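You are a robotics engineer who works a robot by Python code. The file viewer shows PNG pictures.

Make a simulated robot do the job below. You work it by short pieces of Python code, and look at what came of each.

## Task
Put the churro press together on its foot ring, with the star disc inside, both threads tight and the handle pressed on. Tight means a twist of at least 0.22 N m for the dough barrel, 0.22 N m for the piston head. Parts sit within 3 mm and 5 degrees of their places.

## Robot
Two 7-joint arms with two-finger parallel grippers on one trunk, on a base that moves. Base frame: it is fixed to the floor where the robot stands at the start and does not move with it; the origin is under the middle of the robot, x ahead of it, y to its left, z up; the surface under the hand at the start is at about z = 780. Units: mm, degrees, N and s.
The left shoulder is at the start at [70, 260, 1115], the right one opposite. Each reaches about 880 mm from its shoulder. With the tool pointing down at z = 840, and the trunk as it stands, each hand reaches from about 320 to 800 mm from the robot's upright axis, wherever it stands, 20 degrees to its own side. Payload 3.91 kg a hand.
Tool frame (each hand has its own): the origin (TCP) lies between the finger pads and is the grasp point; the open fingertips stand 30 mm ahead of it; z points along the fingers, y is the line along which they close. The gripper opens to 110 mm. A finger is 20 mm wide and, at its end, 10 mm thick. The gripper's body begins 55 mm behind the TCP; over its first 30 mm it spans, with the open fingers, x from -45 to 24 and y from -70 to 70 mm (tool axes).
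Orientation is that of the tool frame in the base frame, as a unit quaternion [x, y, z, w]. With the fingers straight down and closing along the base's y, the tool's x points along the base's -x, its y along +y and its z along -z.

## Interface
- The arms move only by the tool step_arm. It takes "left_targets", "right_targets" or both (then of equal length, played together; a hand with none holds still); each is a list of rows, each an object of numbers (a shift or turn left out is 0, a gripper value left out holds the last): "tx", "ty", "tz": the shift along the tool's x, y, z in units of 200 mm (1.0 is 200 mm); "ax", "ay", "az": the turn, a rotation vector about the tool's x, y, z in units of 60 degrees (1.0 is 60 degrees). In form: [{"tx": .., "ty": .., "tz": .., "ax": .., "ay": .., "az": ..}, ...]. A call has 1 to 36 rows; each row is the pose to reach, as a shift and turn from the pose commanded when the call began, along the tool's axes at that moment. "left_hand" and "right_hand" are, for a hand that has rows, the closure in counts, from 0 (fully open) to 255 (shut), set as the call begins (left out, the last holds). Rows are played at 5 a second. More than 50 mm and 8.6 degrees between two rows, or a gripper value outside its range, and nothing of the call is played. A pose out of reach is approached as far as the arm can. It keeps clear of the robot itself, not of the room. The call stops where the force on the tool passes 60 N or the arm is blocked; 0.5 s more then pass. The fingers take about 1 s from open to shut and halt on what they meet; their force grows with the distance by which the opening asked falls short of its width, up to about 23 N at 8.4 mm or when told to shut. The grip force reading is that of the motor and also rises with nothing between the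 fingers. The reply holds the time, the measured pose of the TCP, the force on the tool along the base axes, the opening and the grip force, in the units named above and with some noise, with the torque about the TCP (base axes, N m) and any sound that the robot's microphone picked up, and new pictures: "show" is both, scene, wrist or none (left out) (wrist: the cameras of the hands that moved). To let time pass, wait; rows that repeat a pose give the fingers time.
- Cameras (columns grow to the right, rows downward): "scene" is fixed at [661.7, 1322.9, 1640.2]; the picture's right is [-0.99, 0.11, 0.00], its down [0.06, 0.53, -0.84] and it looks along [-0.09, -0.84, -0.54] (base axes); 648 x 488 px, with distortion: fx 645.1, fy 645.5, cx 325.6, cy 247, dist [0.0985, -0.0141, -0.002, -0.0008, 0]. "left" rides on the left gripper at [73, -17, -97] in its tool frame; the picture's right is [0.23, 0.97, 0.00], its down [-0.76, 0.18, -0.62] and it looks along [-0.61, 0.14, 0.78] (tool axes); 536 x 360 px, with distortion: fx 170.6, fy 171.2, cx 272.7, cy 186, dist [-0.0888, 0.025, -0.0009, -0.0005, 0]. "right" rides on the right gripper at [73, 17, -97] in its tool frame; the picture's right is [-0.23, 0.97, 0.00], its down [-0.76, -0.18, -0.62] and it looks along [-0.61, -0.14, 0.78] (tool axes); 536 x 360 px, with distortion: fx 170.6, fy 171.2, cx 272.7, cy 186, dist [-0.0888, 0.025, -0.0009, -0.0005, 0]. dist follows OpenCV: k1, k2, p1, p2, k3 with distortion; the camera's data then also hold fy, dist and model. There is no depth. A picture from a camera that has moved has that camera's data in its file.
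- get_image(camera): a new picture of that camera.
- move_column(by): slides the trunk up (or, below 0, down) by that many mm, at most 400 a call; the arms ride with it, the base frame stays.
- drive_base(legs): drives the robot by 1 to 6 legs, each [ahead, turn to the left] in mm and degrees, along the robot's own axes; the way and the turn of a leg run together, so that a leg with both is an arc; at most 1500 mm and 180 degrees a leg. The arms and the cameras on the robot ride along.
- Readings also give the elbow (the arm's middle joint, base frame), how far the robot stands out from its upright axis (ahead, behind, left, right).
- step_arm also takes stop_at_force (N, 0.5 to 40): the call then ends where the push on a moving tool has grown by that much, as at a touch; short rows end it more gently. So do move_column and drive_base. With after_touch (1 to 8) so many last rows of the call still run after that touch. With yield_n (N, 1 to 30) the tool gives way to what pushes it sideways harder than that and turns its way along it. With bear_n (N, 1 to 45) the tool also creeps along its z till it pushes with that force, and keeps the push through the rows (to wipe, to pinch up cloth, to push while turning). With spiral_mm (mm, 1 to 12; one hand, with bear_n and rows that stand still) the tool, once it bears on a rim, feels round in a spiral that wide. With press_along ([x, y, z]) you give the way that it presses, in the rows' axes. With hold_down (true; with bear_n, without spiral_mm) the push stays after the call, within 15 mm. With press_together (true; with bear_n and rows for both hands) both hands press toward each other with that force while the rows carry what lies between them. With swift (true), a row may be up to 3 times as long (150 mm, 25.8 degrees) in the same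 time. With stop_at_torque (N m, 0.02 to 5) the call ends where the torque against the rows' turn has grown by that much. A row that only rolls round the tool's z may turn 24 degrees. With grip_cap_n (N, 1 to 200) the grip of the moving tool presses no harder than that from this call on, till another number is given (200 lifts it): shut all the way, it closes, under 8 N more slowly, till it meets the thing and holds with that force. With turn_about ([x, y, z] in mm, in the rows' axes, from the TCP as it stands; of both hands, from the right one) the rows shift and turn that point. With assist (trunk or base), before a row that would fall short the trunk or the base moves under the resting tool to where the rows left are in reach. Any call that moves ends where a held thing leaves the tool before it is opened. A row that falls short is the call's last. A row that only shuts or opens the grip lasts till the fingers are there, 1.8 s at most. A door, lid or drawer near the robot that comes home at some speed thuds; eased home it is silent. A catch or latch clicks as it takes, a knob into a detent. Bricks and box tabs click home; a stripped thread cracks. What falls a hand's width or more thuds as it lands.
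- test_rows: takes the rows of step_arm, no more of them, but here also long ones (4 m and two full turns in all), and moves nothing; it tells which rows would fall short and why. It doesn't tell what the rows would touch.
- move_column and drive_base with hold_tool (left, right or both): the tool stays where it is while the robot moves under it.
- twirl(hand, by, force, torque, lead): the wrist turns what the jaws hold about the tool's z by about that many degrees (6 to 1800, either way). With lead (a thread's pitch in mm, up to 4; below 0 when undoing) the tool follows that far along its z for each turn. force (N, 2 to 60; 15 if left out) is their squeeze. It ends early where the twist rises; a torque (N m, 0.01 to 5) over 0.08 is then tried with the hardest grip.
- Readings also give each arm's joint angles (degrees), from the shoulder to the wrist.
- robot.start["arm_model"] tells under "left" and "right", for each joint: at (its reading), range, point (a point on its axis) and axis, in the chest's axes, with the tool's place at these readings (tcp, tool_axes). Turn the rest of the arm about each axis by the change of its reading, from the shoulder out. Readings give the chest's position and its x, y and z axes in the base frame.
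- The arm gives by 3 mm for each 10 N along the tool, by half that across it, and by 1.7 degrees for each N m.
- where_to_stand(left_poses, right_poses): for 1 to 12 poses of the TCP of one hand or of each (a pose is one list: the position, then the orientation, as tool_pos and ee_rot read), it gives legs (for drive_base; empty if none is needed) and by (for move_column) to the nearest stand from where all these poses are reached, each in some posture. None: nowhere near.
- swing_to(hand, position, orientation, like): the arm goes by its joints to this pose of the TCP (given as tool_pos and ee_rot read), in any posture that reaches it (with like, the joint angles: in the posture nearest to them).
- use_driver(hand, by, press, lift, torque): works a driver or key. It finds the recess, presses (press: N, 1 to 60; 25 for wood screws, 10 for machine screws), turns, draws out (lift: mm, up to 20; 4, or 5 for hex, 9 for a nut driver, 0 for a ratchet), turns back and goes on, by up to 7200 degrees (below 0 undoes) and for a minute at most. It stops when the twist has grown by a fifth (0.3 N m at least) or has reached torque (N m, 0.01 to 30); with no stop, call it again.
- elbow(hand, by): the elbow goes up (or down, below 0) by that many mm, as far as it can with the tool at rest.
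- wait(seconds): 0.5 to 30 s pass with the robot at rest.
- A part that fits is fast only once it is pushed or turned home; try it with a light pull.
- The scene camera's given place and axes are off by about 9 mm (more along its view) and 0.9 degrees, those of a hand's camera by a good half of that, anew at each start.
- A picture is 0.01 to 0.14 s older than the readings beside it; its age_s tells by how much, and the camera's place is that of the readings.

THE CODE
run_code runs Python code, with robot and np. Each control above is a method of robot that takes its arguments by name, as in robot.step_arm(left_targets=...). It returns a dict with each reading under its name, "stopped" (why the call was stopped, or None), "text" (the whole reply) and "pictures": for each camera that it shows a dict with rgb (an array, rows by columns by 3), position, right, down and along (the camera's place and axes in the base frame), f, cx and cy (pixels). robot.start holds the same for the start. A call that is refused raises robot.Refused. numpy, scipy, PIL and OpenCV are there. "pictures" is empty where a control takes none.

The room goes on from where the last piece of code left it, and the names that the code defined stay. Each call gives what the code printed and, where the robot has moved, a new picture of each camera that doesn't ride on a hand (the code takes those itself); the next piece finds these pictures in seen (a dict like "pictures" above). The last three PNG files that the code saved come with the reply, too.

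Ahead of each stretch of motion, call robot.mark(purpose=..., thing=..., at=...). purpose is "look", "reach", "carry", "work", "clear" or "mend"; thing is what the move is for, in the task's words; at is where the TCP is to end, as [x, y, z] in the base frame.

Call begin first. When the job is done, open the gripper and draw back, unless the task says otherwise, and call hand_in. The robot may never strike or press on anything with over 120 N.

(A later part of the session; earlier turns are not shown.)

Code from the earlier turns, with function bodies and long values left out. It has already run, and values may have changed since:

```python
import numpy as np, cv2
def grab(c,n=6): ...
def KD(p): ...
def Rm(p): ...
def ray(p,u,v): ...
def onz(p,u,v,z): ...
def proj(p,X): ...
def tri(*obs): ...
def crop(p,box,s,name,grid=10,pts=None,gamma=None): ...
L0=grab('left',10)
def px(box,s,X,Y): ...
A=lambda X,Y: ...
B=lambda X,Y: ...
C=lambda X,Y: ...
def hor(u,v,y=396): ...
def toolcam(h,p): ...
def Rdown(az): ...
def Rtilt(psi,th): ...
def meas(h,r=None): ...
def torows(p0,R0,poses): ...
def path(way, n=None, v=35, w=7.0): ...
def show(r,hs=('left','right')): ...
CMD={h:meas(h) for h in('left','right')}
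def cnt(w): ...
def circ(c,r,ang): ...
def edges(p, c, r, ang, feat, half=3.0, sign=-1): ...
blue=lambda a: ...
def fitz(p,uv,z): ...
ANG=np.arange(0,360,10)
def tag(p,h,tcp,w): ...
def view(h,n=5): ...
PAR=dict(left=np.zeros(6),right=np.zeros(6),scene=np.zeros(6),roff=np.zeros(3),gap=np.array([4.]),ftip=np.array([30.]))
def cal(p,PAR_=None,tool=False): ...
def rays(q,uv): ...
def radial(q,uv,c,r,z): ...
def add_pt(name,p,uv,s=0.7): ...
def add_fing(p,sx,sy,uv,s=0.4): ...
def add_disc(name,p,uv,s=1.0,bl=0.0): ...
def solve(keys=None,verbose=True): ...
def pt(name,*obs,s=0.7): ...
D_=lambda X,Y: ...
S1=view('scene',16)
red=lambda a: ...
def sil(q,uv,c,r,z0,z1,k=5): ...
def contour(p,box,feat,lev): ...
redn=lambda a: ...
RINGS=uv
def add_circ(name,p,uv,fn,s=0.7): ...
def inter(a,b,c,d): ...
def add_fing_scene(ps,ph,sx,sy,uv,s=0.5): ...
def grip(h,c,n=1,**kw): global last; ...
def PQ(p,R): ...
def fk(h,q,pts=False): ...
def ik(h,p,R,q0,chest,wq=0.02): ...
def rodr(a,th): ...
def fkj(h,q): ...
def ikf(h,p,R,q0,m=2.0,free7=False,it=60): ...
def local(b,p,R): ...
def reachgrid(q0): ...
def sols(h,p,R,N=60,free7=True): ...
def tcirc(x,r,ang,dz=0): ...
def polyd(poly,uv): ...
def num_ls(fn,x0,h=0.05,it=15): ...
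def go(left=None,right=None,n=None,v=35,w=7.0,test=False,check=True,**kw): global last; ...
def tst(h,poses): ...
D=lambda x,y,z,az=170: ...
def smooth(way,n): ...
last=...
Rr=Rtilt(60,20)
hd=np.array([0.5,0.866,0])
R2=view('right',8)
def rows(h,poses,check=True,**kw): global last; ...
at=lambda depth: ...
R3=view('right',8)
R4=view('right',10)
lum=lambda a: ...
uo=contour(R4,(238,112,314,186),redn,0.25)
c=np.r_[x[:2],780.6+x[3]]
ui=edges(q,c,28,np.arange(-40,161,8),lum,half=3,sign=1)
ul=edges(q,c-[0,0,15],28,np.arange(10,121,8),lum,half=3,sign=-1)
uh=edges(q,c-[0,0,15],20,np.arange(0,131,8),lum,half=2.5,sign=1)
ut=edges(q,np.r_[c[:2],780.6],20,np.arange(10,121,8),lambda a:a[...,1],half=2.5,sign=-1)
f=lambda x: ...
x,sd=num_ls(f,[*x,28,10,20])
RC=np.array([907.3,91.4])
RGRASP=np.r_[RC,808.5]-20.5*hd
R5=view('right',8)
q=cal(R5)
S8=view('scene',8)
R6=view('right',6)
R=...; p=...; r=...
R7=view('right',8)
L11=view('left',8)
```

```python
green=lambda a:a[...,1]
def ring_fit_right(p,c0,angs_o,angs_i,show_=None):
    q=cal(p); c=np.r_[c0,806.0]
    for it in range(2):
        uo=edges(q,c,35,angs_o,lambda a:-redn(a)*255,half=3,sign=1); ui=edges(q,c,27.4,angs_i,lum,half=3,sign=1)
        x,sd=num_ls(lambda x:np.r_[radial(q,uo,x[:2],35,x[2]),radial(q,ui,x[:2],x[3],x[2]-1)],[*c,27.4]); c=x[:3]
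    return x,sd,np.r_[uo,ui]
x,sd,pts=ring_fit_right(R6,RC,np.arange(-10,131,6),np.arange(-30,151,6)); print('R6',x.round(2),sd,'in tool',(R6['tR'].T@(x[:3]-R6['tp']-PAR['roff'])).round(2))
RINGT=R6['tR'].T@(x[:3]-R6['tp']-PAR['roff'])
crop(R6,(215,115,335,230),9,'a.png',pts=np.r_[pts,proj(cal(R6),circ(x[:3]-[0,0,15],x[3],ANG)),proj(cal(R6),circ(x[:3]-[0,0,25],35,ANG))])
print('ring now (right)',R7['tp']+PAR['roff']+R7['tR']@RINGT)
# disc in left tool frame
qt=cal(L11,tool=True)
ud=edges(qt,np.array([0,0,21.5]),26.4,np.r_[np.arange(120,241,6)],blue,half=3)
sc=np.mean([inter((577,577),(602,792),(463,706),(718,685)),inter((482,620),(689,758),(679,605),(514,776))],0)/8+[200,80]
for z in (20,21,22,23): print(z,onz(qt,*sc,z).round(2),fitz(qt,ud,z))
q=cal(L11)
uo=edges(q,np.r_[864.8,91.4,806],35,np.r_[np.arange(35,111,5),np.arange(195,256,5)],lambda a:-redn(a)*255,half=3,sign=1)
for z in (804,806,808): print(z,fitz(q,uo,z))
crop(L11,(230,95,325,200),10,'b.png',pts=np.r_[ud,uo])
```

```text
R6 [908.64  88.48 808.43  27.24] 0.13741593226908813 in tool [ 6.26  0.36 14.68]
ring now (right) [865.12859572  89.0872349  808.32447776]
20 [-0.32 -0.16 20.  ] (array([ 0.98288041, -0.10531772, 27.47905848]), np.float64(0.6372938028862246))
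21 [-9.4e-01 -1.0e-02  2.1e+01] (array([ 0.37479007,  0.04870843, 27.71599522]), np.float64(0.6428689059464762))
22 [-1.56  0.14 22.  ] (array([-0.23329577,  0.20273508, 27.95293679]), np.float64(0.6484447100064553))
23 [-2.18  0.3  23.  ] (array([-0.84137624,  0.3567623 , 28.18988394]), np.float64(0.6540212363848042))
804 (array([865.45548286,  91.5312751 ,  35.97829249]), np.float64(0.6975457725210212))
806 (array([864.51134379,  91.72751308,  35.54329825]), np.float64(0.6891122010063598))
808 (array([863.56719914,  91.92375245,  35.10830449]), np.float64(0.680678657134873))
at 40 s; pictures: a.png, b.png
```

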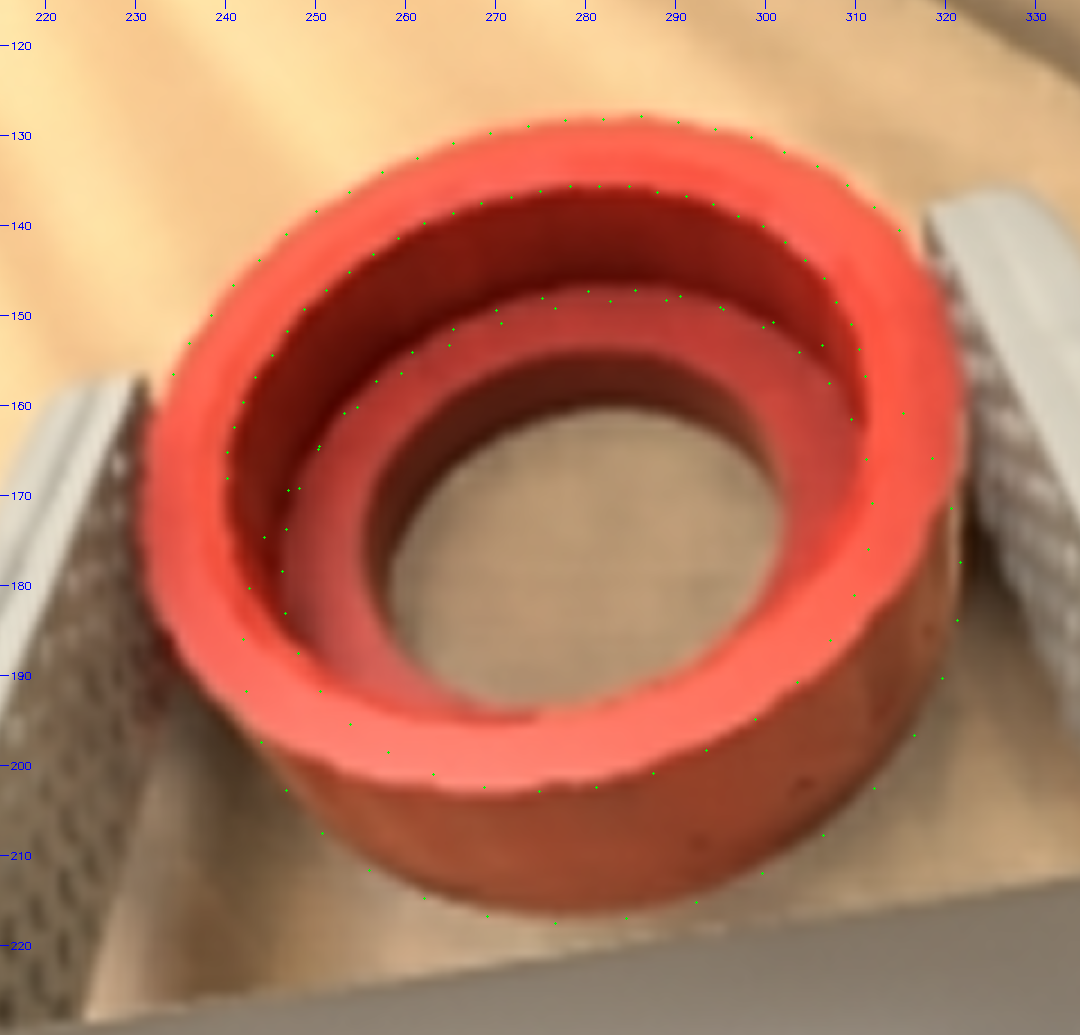

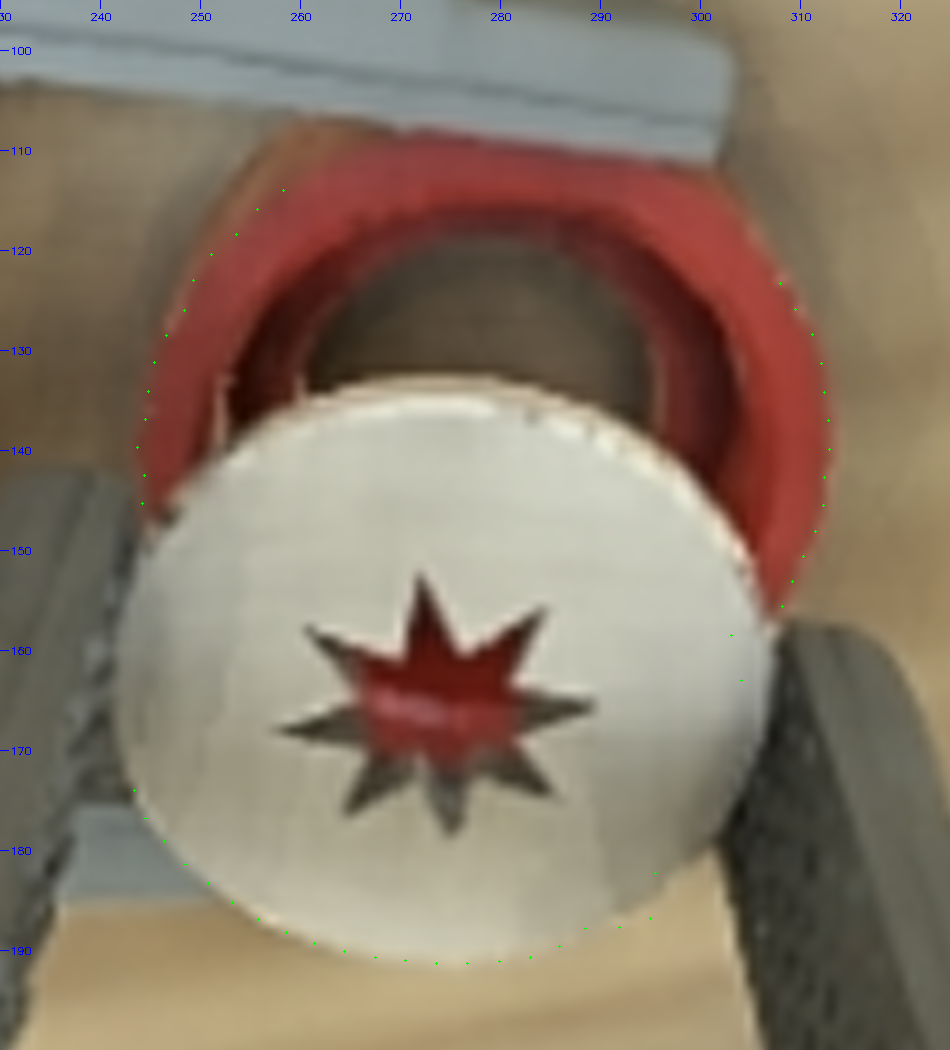

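```python
CMD['left']=meas('left')
robot.mark(purpose='carry',thing='star disc',at=[864,91.8,836.5])
r=go(left=[D(864.0,91.8,840.5,150)],n=5)
R8=view('right',10); L12=view('left',10)
crop(R8,(210,105,340,230),9,'a.png')
crop(L12,(220,105,330,210),10,'b.png')
```

```text
t 41.5 stopped: None
left [867.5  92.3 841.4] az 149.9 z [-0.001 -0.002 -1.   ] F [-0.5, -0.5, -0.6] T [-0.01, 0.02, -0.01] w 52.0 g 13.6 J [75.7, -2.2, -107.3, 40.3, -68.2, 3.2, 105.0]
  | left joints allow a turn about the tool's z of: [300.0, -90.0]
at 42 s; pictures: scene, a.png, b.png
```

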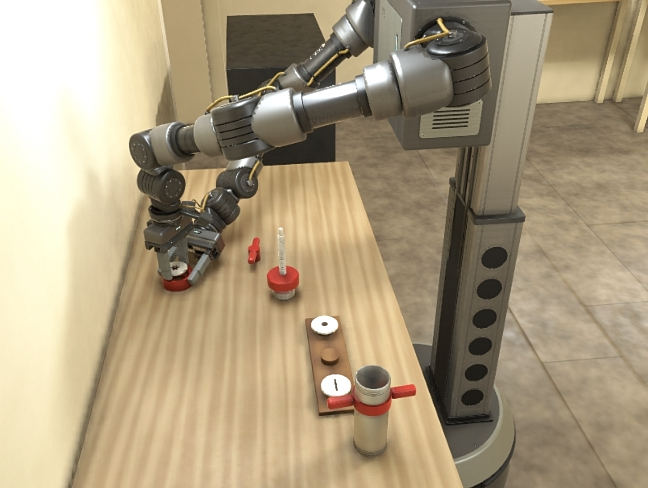

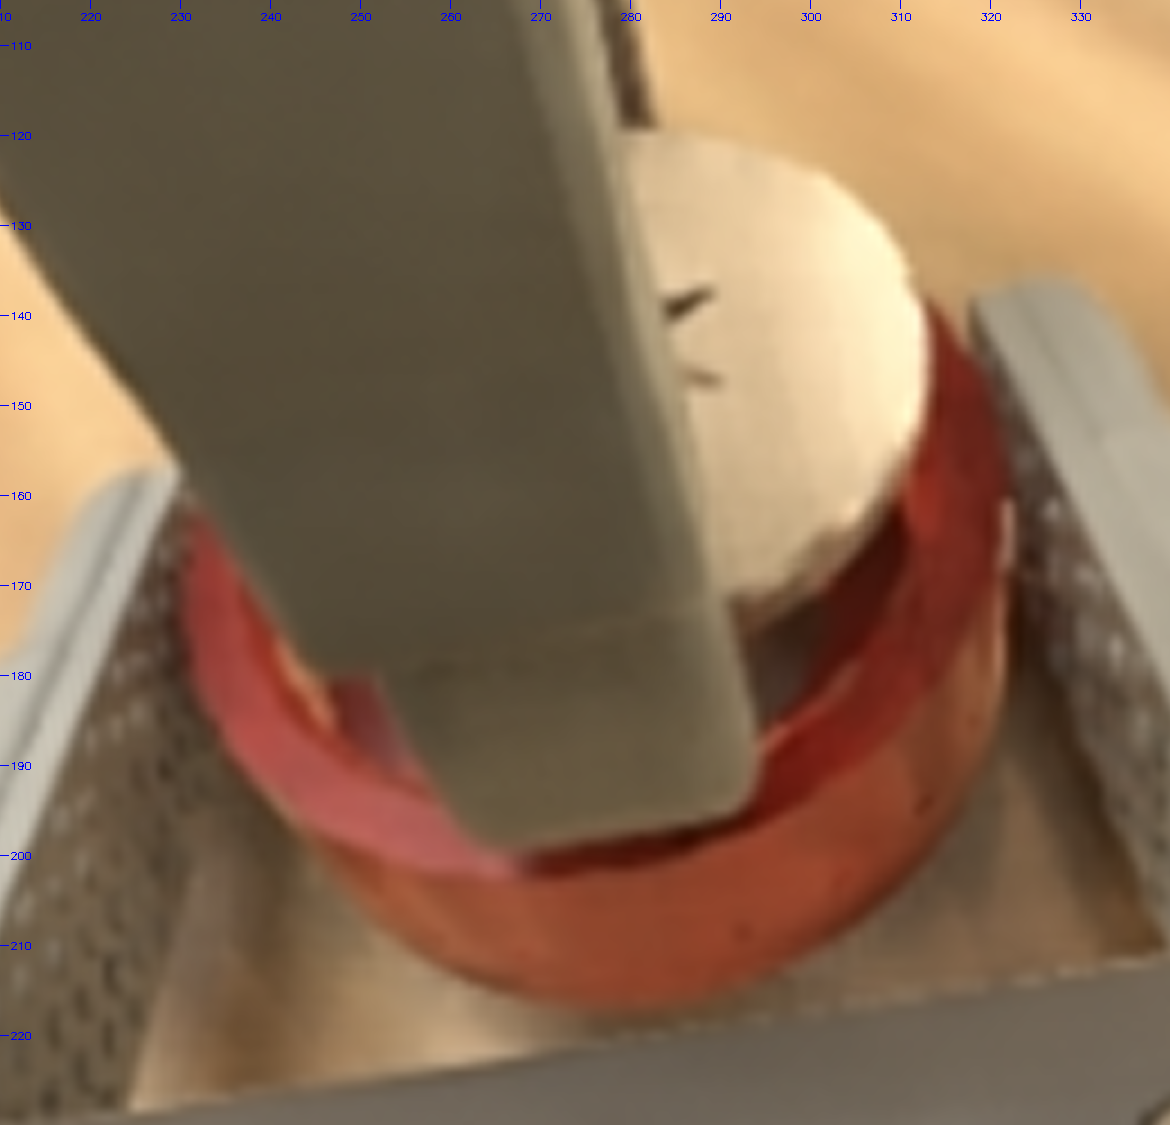

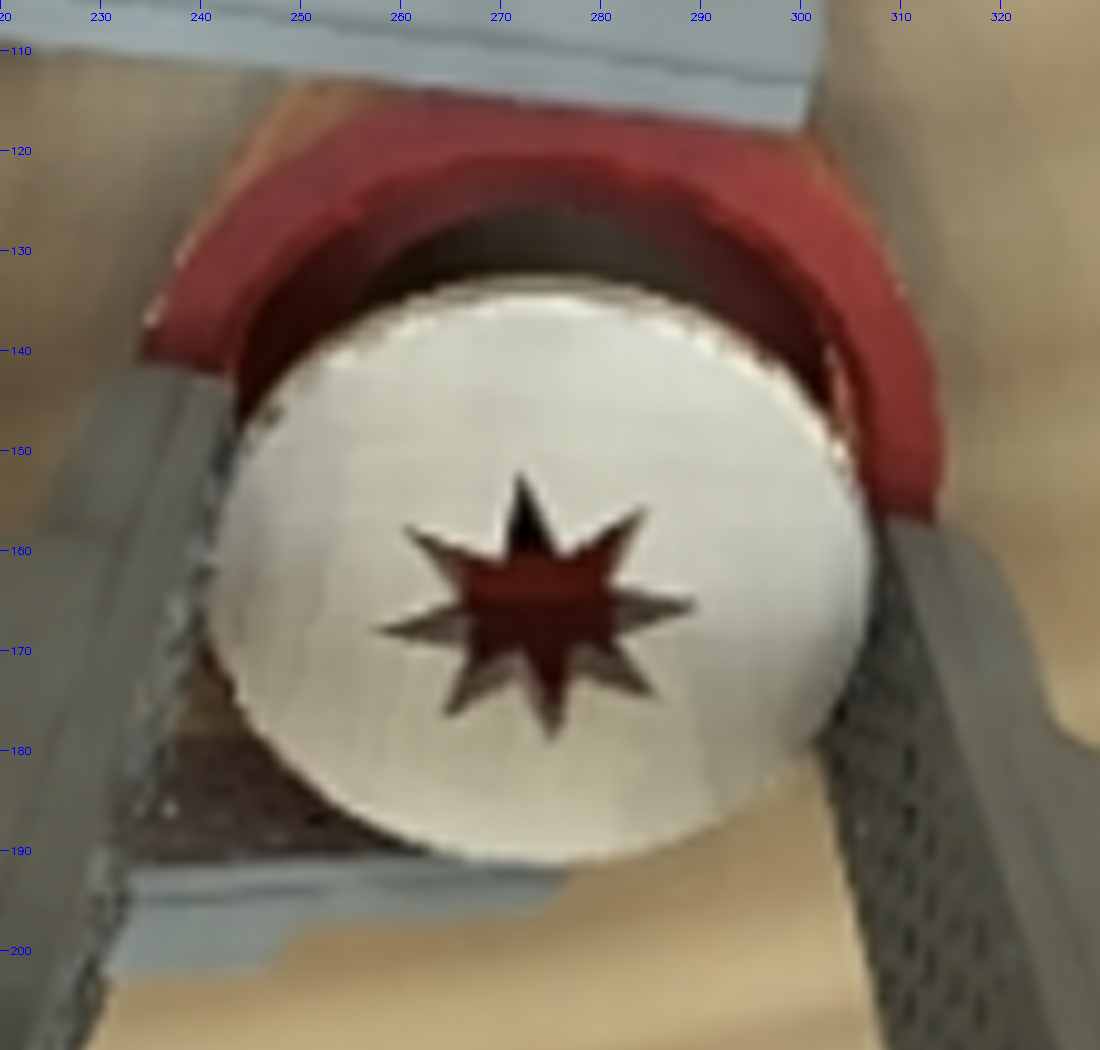

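```python
def rel_disc(pl,pr,plot=True):
    ql,qr=cal(pl),cal(pr)
    dc=pl['tp']+pl['tR']@[-0.9,0,21.0]
    # left: bore edge (near and side arcs), outer edge, star centre and far edge of the disc
    rc=np.array([864.8,91.4,806.])
    for it in range(2):
        li=edges(ql,rc-[0,0,1],27.4,np.arange(85,216,6),lum,half=3,sign=1)
        lo=edges(ql,rc,35.2,np.r_[np.arange(62,111,5),np.arange(190,216,5)],lambda a:-redn(a)*255,half=2.5,sign=1)
        x,sd=num_ls(lambda x:np.r_[radial(ql,li,x[:2],27.3,805),radial(ql,lo,x[:2],35.2,806)],rc[:2]); rc[:2]=x
    print('left: ring',rc.round(2),round(sd,2),'disc',dc.round(2),'diff',(dc-rc).round(2))
    rr=pr['tp']+PAR['roff']+pr['tR']@RINGT
    h=dc[2]-806; d=rr+[*(dc-rc)[:2],h]
    rd=edges(qr,d,26.4,np.arange(-50,6,4),blue,half=3)
    rd2=edges(qr,d,26.4,np.arange(12,46,4),blue,half=3)
    x,sd=num_ls(lambda x:np.r_[radial(qr,rd,x[:2],26.5,d[2]),radial(qr,rd2,x[:2],26.5,d[2])],d[:2])
    print('right: ring',rr.round(2),'disc',x.round(2),round(sd,2),'diff',(x-rr[:2]).round(2))
    e1=np.array([0.5,0.866]); e2=np.array([-0.866,0.5])
    a,b=(dc-rc)[:2],x-rr[:2]; print('along 60: L %.2f R %.2f   along 150: L %.2f R %.2f'%(a@e1,b@e1,a@e2,b@e2))
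    if plot:
        crop(pl,(220,105,330,210),9,'a.png',pts=np.r_[li,lo])
        crop(pr,(210,105,340,230),9,'b.png',pts=np.r_[rd,rd2,proj(qr,circ(rr,35,ANG)),proj(qr,circ(rr-[0,0,1],27.3,ANG))])
    return a,b
a,b=rel_disc(L12,R8)
```

```text
left: ring [863.78  92.48 806.  ] 1.19 disc [868.26  91.75 820.4 ] diff [ 4.48 -0.73 14.4 ]
right: ring [865.33  89.19 808.33] disc [867.79  88.49] 0.17 diff [ 2.46 -0.7 ]
along 60: L 1.60 R 0.63   along 150: L -4.24 R -2.48
at 42 s; pictures: a.png, b.png
```

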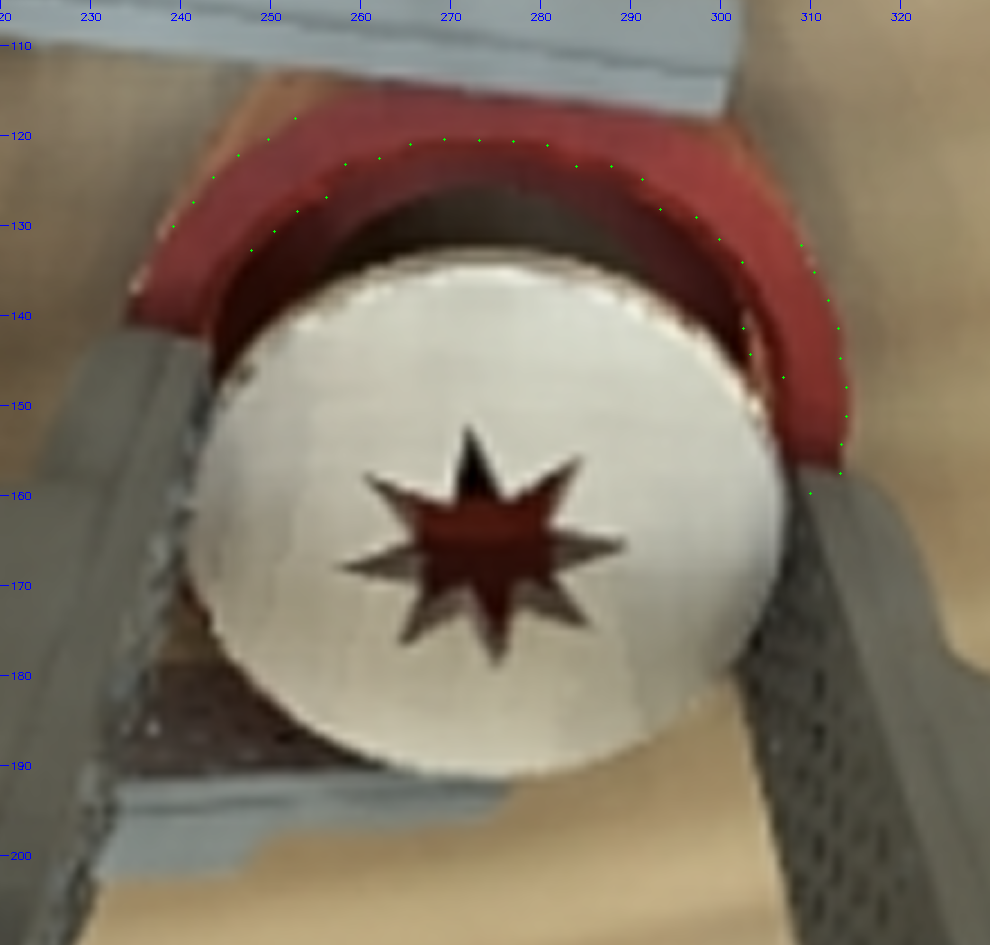

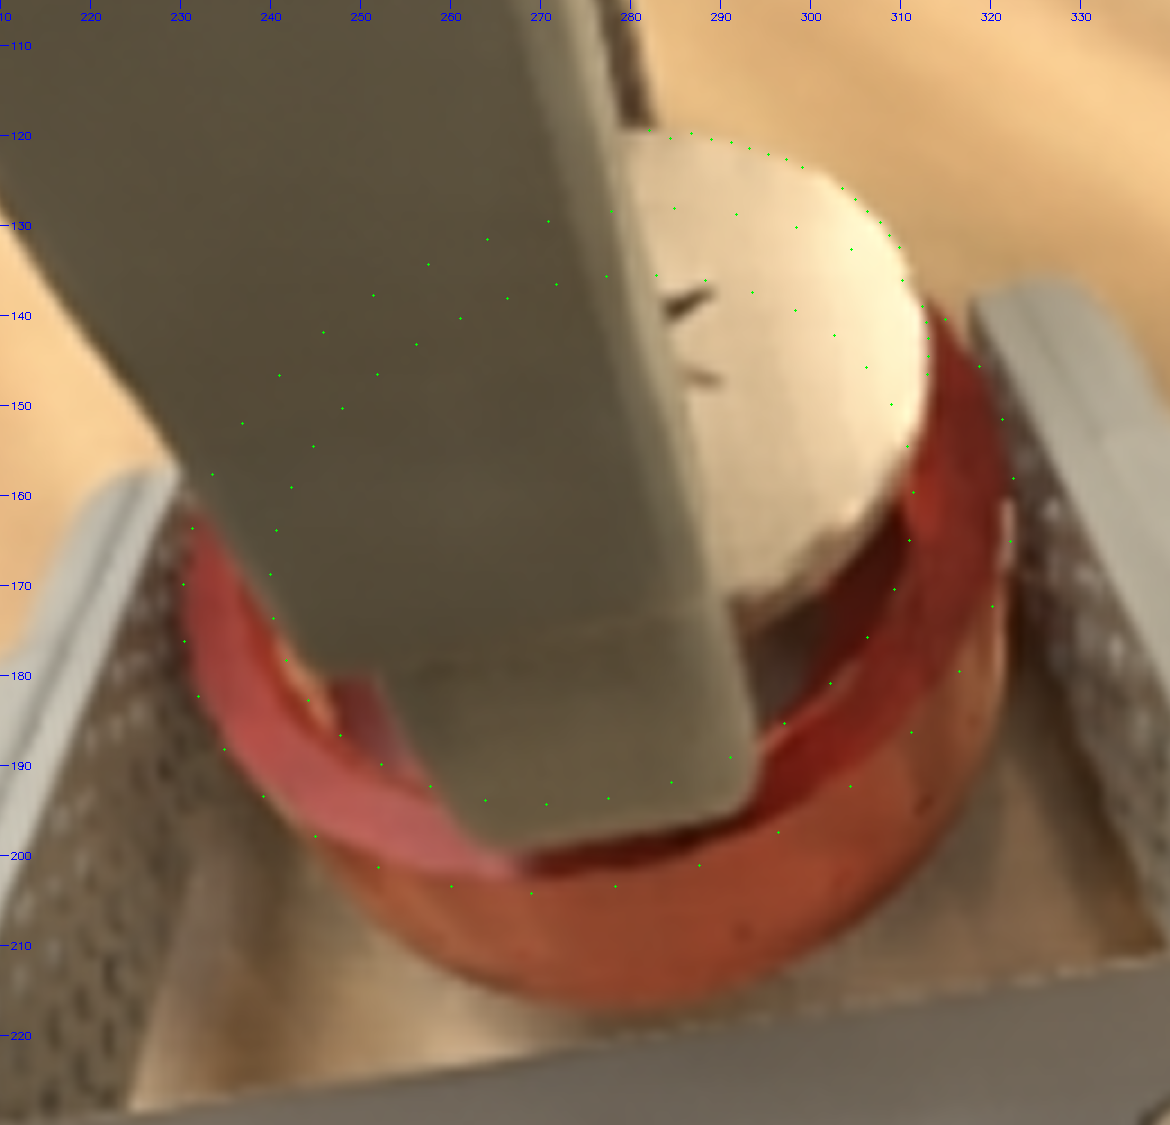

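```python
p,R=meas('left'); CMD['left']=(p,R)
r=rows('left',[(p+[-1.8,0.2,-1.5],R),(p+[-2.85,0.26,-3],R),(p+[-2.85,0.26,-4.2],R)],stop_at_force=3)
R9=view('right',10); L13=view('left',10)
a,b=rel_disc(L13,R9)
```

```text
t 42.6 stopped: None
left [863.8  93.4 836.2] az 149.9 z [-0.001 -0.002 -1.   ] F [0.6, 0.7, -0.7] T [-0.04, 0.02, -0.02] w 52.0 g 13.2 J [75.3, -1.5, -106.9, 41.9, -67.9, 2.1, 105.6]
  | left joints allow a turn about the tool's z of: [300.0, -230.0]
left: ring [864.14  93.18 806.  ] 0.99 disc [864.59  92.87 815.2 ] diff [ 0.45 -0.31  9.2 ]
right: ring [865.33  89.19 808.33] disc [864.08  89.28] 0.24 diff [-1.24  0.1 ]
along 60: L -0.04 R -0.54   along 150: L -0.54 R 1.12
at 43 s; pictures: scene, a.png, b.png
```

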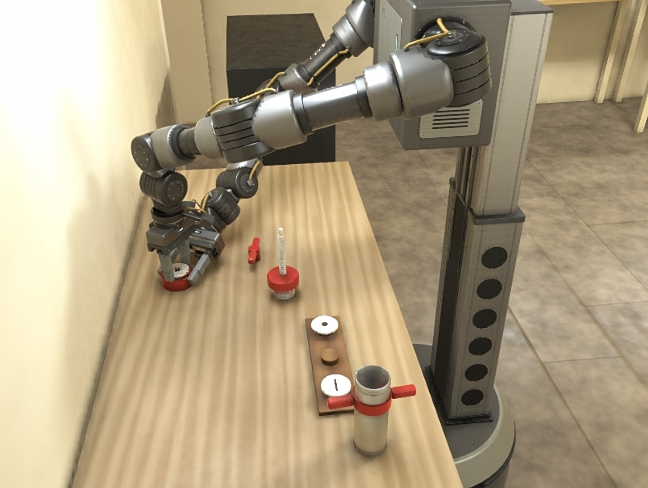

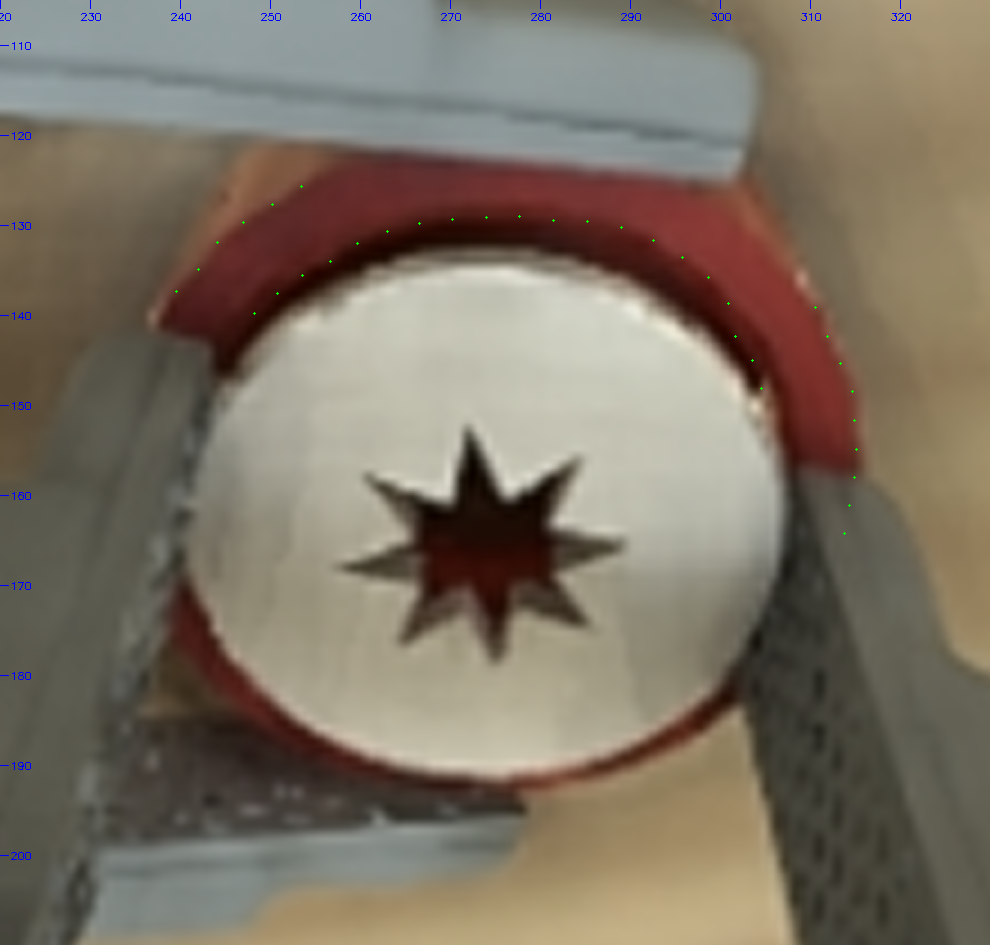

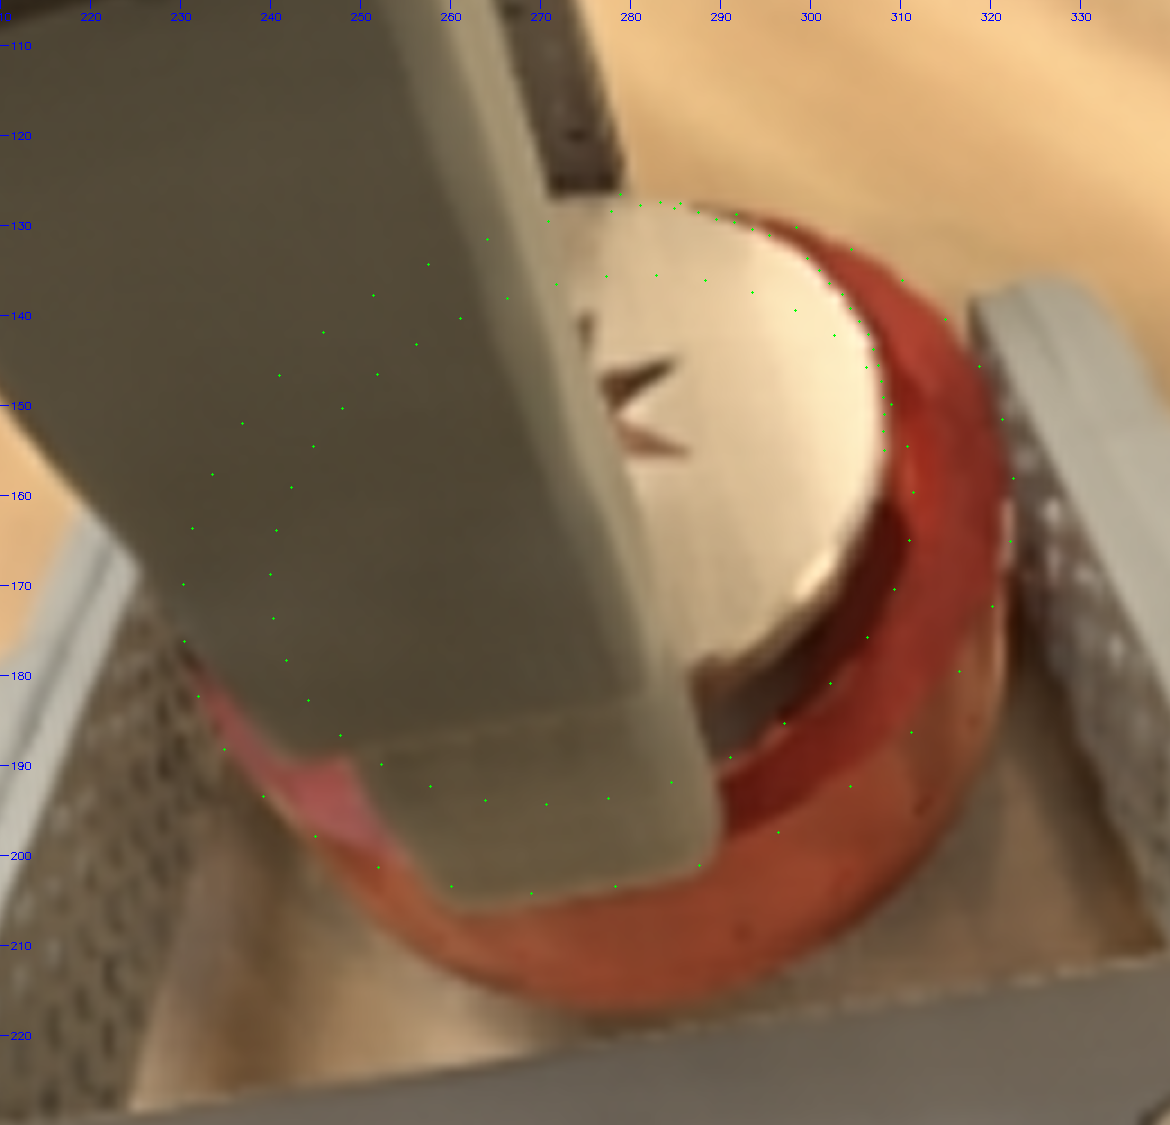

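```python
robot.mark(purpose='clear',thing='star disc',at=[864,93,836])
r=grip('left',cnt(62))
R10=view('right',6); L14=view('left',6)
crop(L14,(220,105,330,210),9,'a.png',pts=proj(cal(L14),circ([864.5,92.6,796.6],26.4,ANG)))
crop(R10,(210,105,340,230),8,'b.png')
```

```text
t 43.4 stopped: None
left [863.9  93.3 835.7] az 149.9 z [-0.001 -0.002 -1.   ] F [0.2, 0.9, 0.1] T [-0.03, 0.01, -0.02] w 62.2 g 0.1 J [75.2, -1.6, -107.0, 41.7, -67.9, 2.2, 105.6]
  | left joints allow a turn about the tool's z of: [300.0, -230.0]
at 43 s; pictures: scene, a.png, b.png
```

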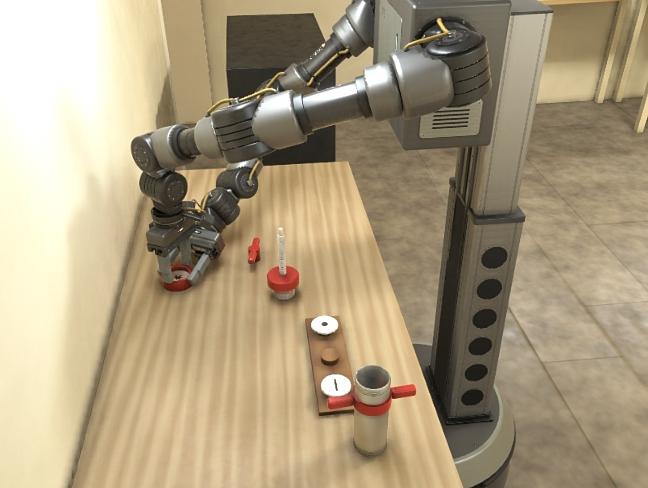

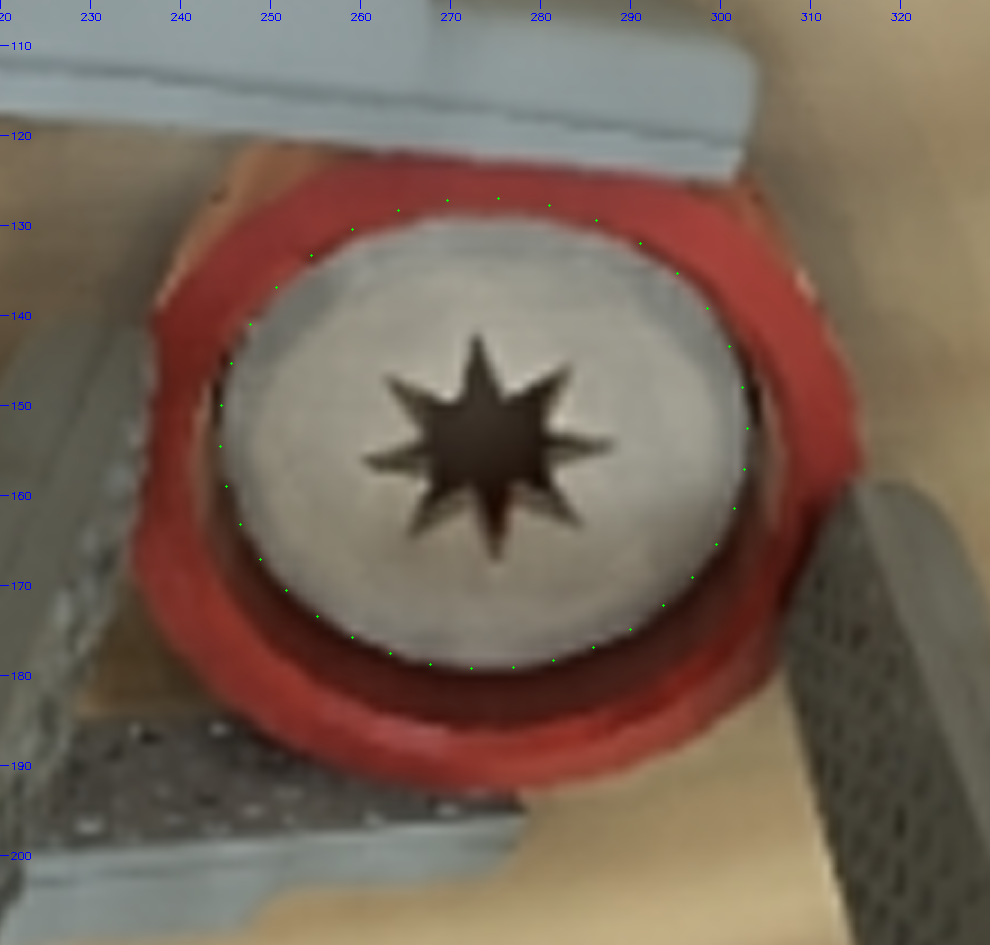

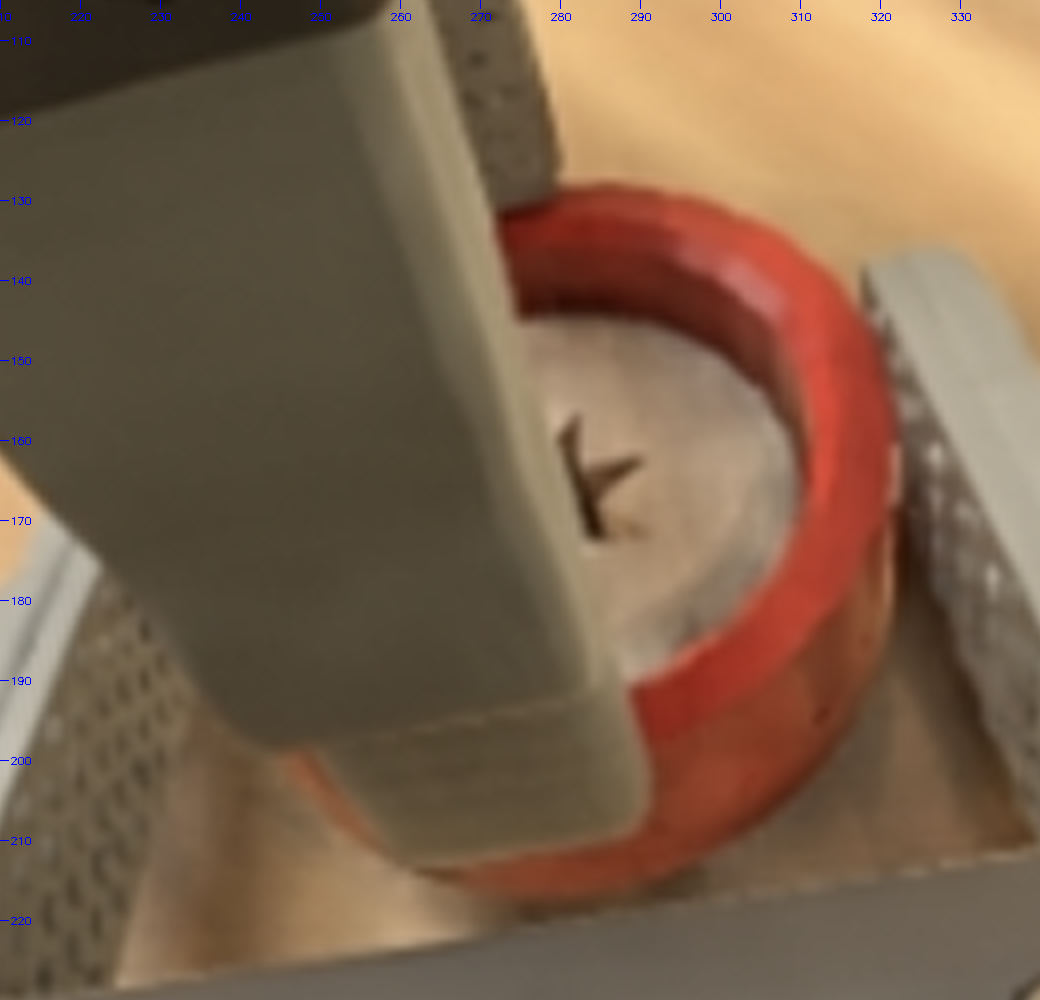

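```python
W=np.array([864.5,92.4])
print('right lens',cal(R10)['position'].round(1),np.linalg.norm(cal(R10)['position'][:2]-[865.5,90.5]))
crop(R7,(260,30,536,220),4.5,'a.png',pts=proj(cal(R7),[[x,y,780.6] for x in(985,) for y in np.arange(0,400,10)]))
q0=cal(L0); print('wing tips',onz(q0,*px((85,70),4,1232,67),890),onz(q0,*px((85,70),4,1098,362),890))
qs=cal(S1)
bt=PAR['barreltop']
def zfront(v,r): 
    zs_=np.arange(770,945,0.25); d=qs['position'][:2]-bt[:2]; d/=np.linalg.norm(d); vv=proj(qs,[[*(bt[:2]+r*d),z] for z in zs_])[:,1]; return zs_[np.argmin(abs(vv-v))]
print('top',zfront(389,27),'thread end',zfront(396,27),'collar top',zfront(404.5,27),'collar bottom',zfront(415.5,30),'bottom thread start',zfront(451,27),'bottom',zfront(457,27))
CMD['left']=meas('left')
bw=[D(860,98,885,150),D(760,300,965,165),D(620,500,978,178),D(511,597,978,180)]
r=go(left=bw,test=True,v=40)
tst('left',path([CMD['left']]+bw,22)+[D(511,597,934,180),D(511,597,985,180),D(620,500,992,182),D(864,92,992,205),D(864,92,950,205),D(864,92,950,100),D(864,92,950,0),D(864,92,950,-100)])
```

```text
right lens [836.8  10.7 905.7] 84.80616820747912
wing tips [439.69757873 589.07454999 890.        ] [585.5814388  606.94232783 890.        ]
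top 932.25 thread end 917.75 collar top 899.75 collar bottom 879.25 bottom thread start 795.25 bottom 781.0
TEST 19 every row is in reach
left hand would fall short: row 26, 30 (row 26: joint 5, 7 at its end (1 is at the shoulder); short by 179.0 mm and 9.0 degrees; another posture of the arm reaches the last pose; with assist the robot looks for a place from which the rows are in reach)
at 43 s; pictures: scene, a.png
```

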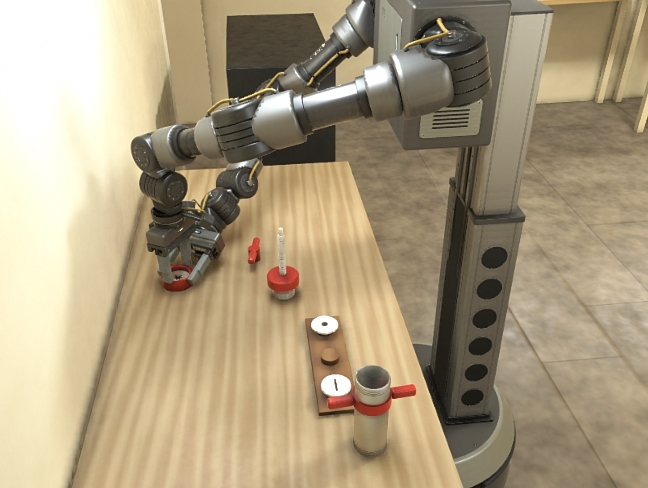

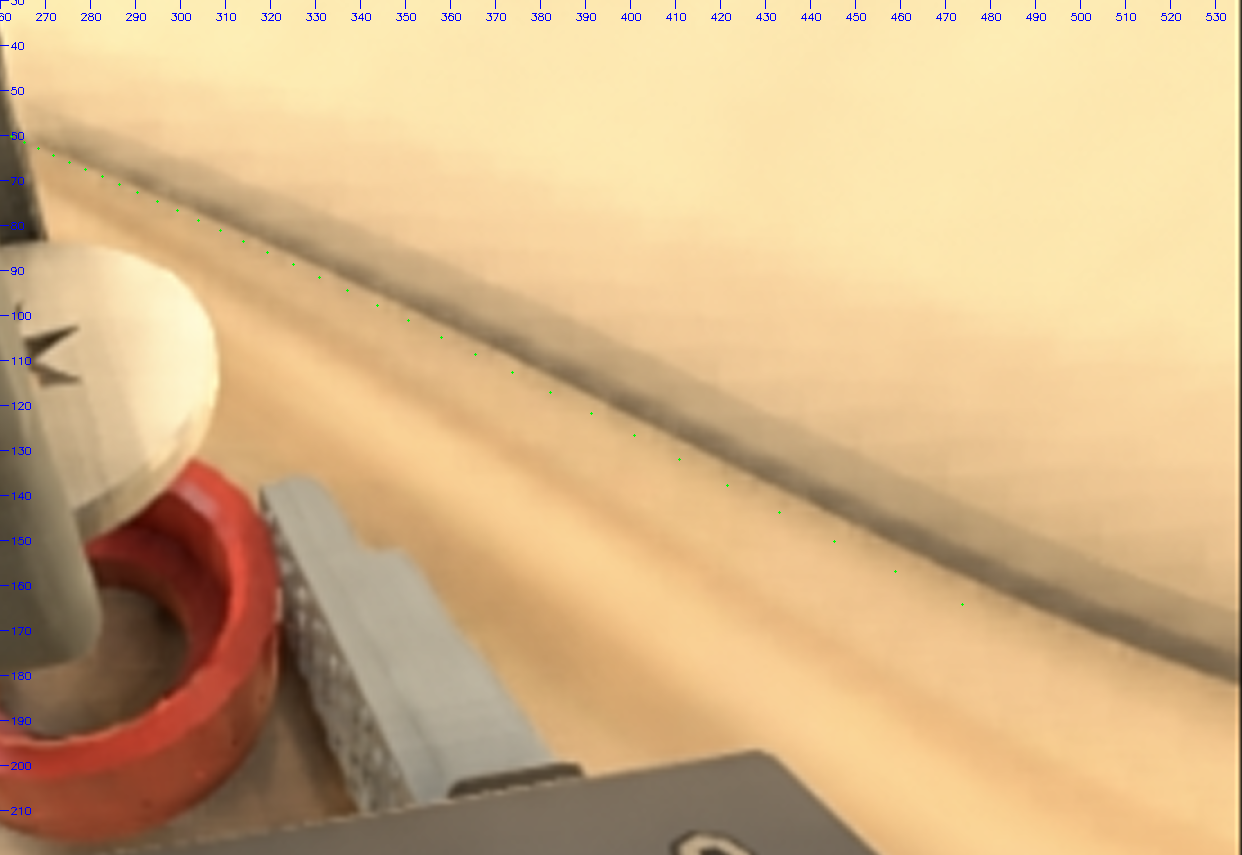

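```python
robot.mark(purpose='reach',thing='dough barrel',at=[511,597,935])
r=go(left=bw,v=40,left_hand=cnt(76))
L15=view('left',8); q=cal(L15)
crop(L15,(170,30,380,230),6,'a.png',pts=proj(q,circ(bt,27,ANG)))
R11=view('right',8); crop(R11,(210,105,340,230),8,'b.png')
print(last['left_elbow'])
```

```text
t 47.6 stopped: None
left [509.2 595.  978. ] az 179.8 z [-0.    -0.002 -1.   ] F [0.4, 0.1, 0.5] T [-0.02, 0.0, 0.02] w 75.9 g 0.0 J [97.1, 100.8, -106.4, 116.6, -82.1, -5.3, 105.3]
  | left joints allow a turn about the tool's z of: [270.0, -60.0]
[282.5, 641.1, 1281.0]
at 48 s; pictures: scene, a.png, b.png
```

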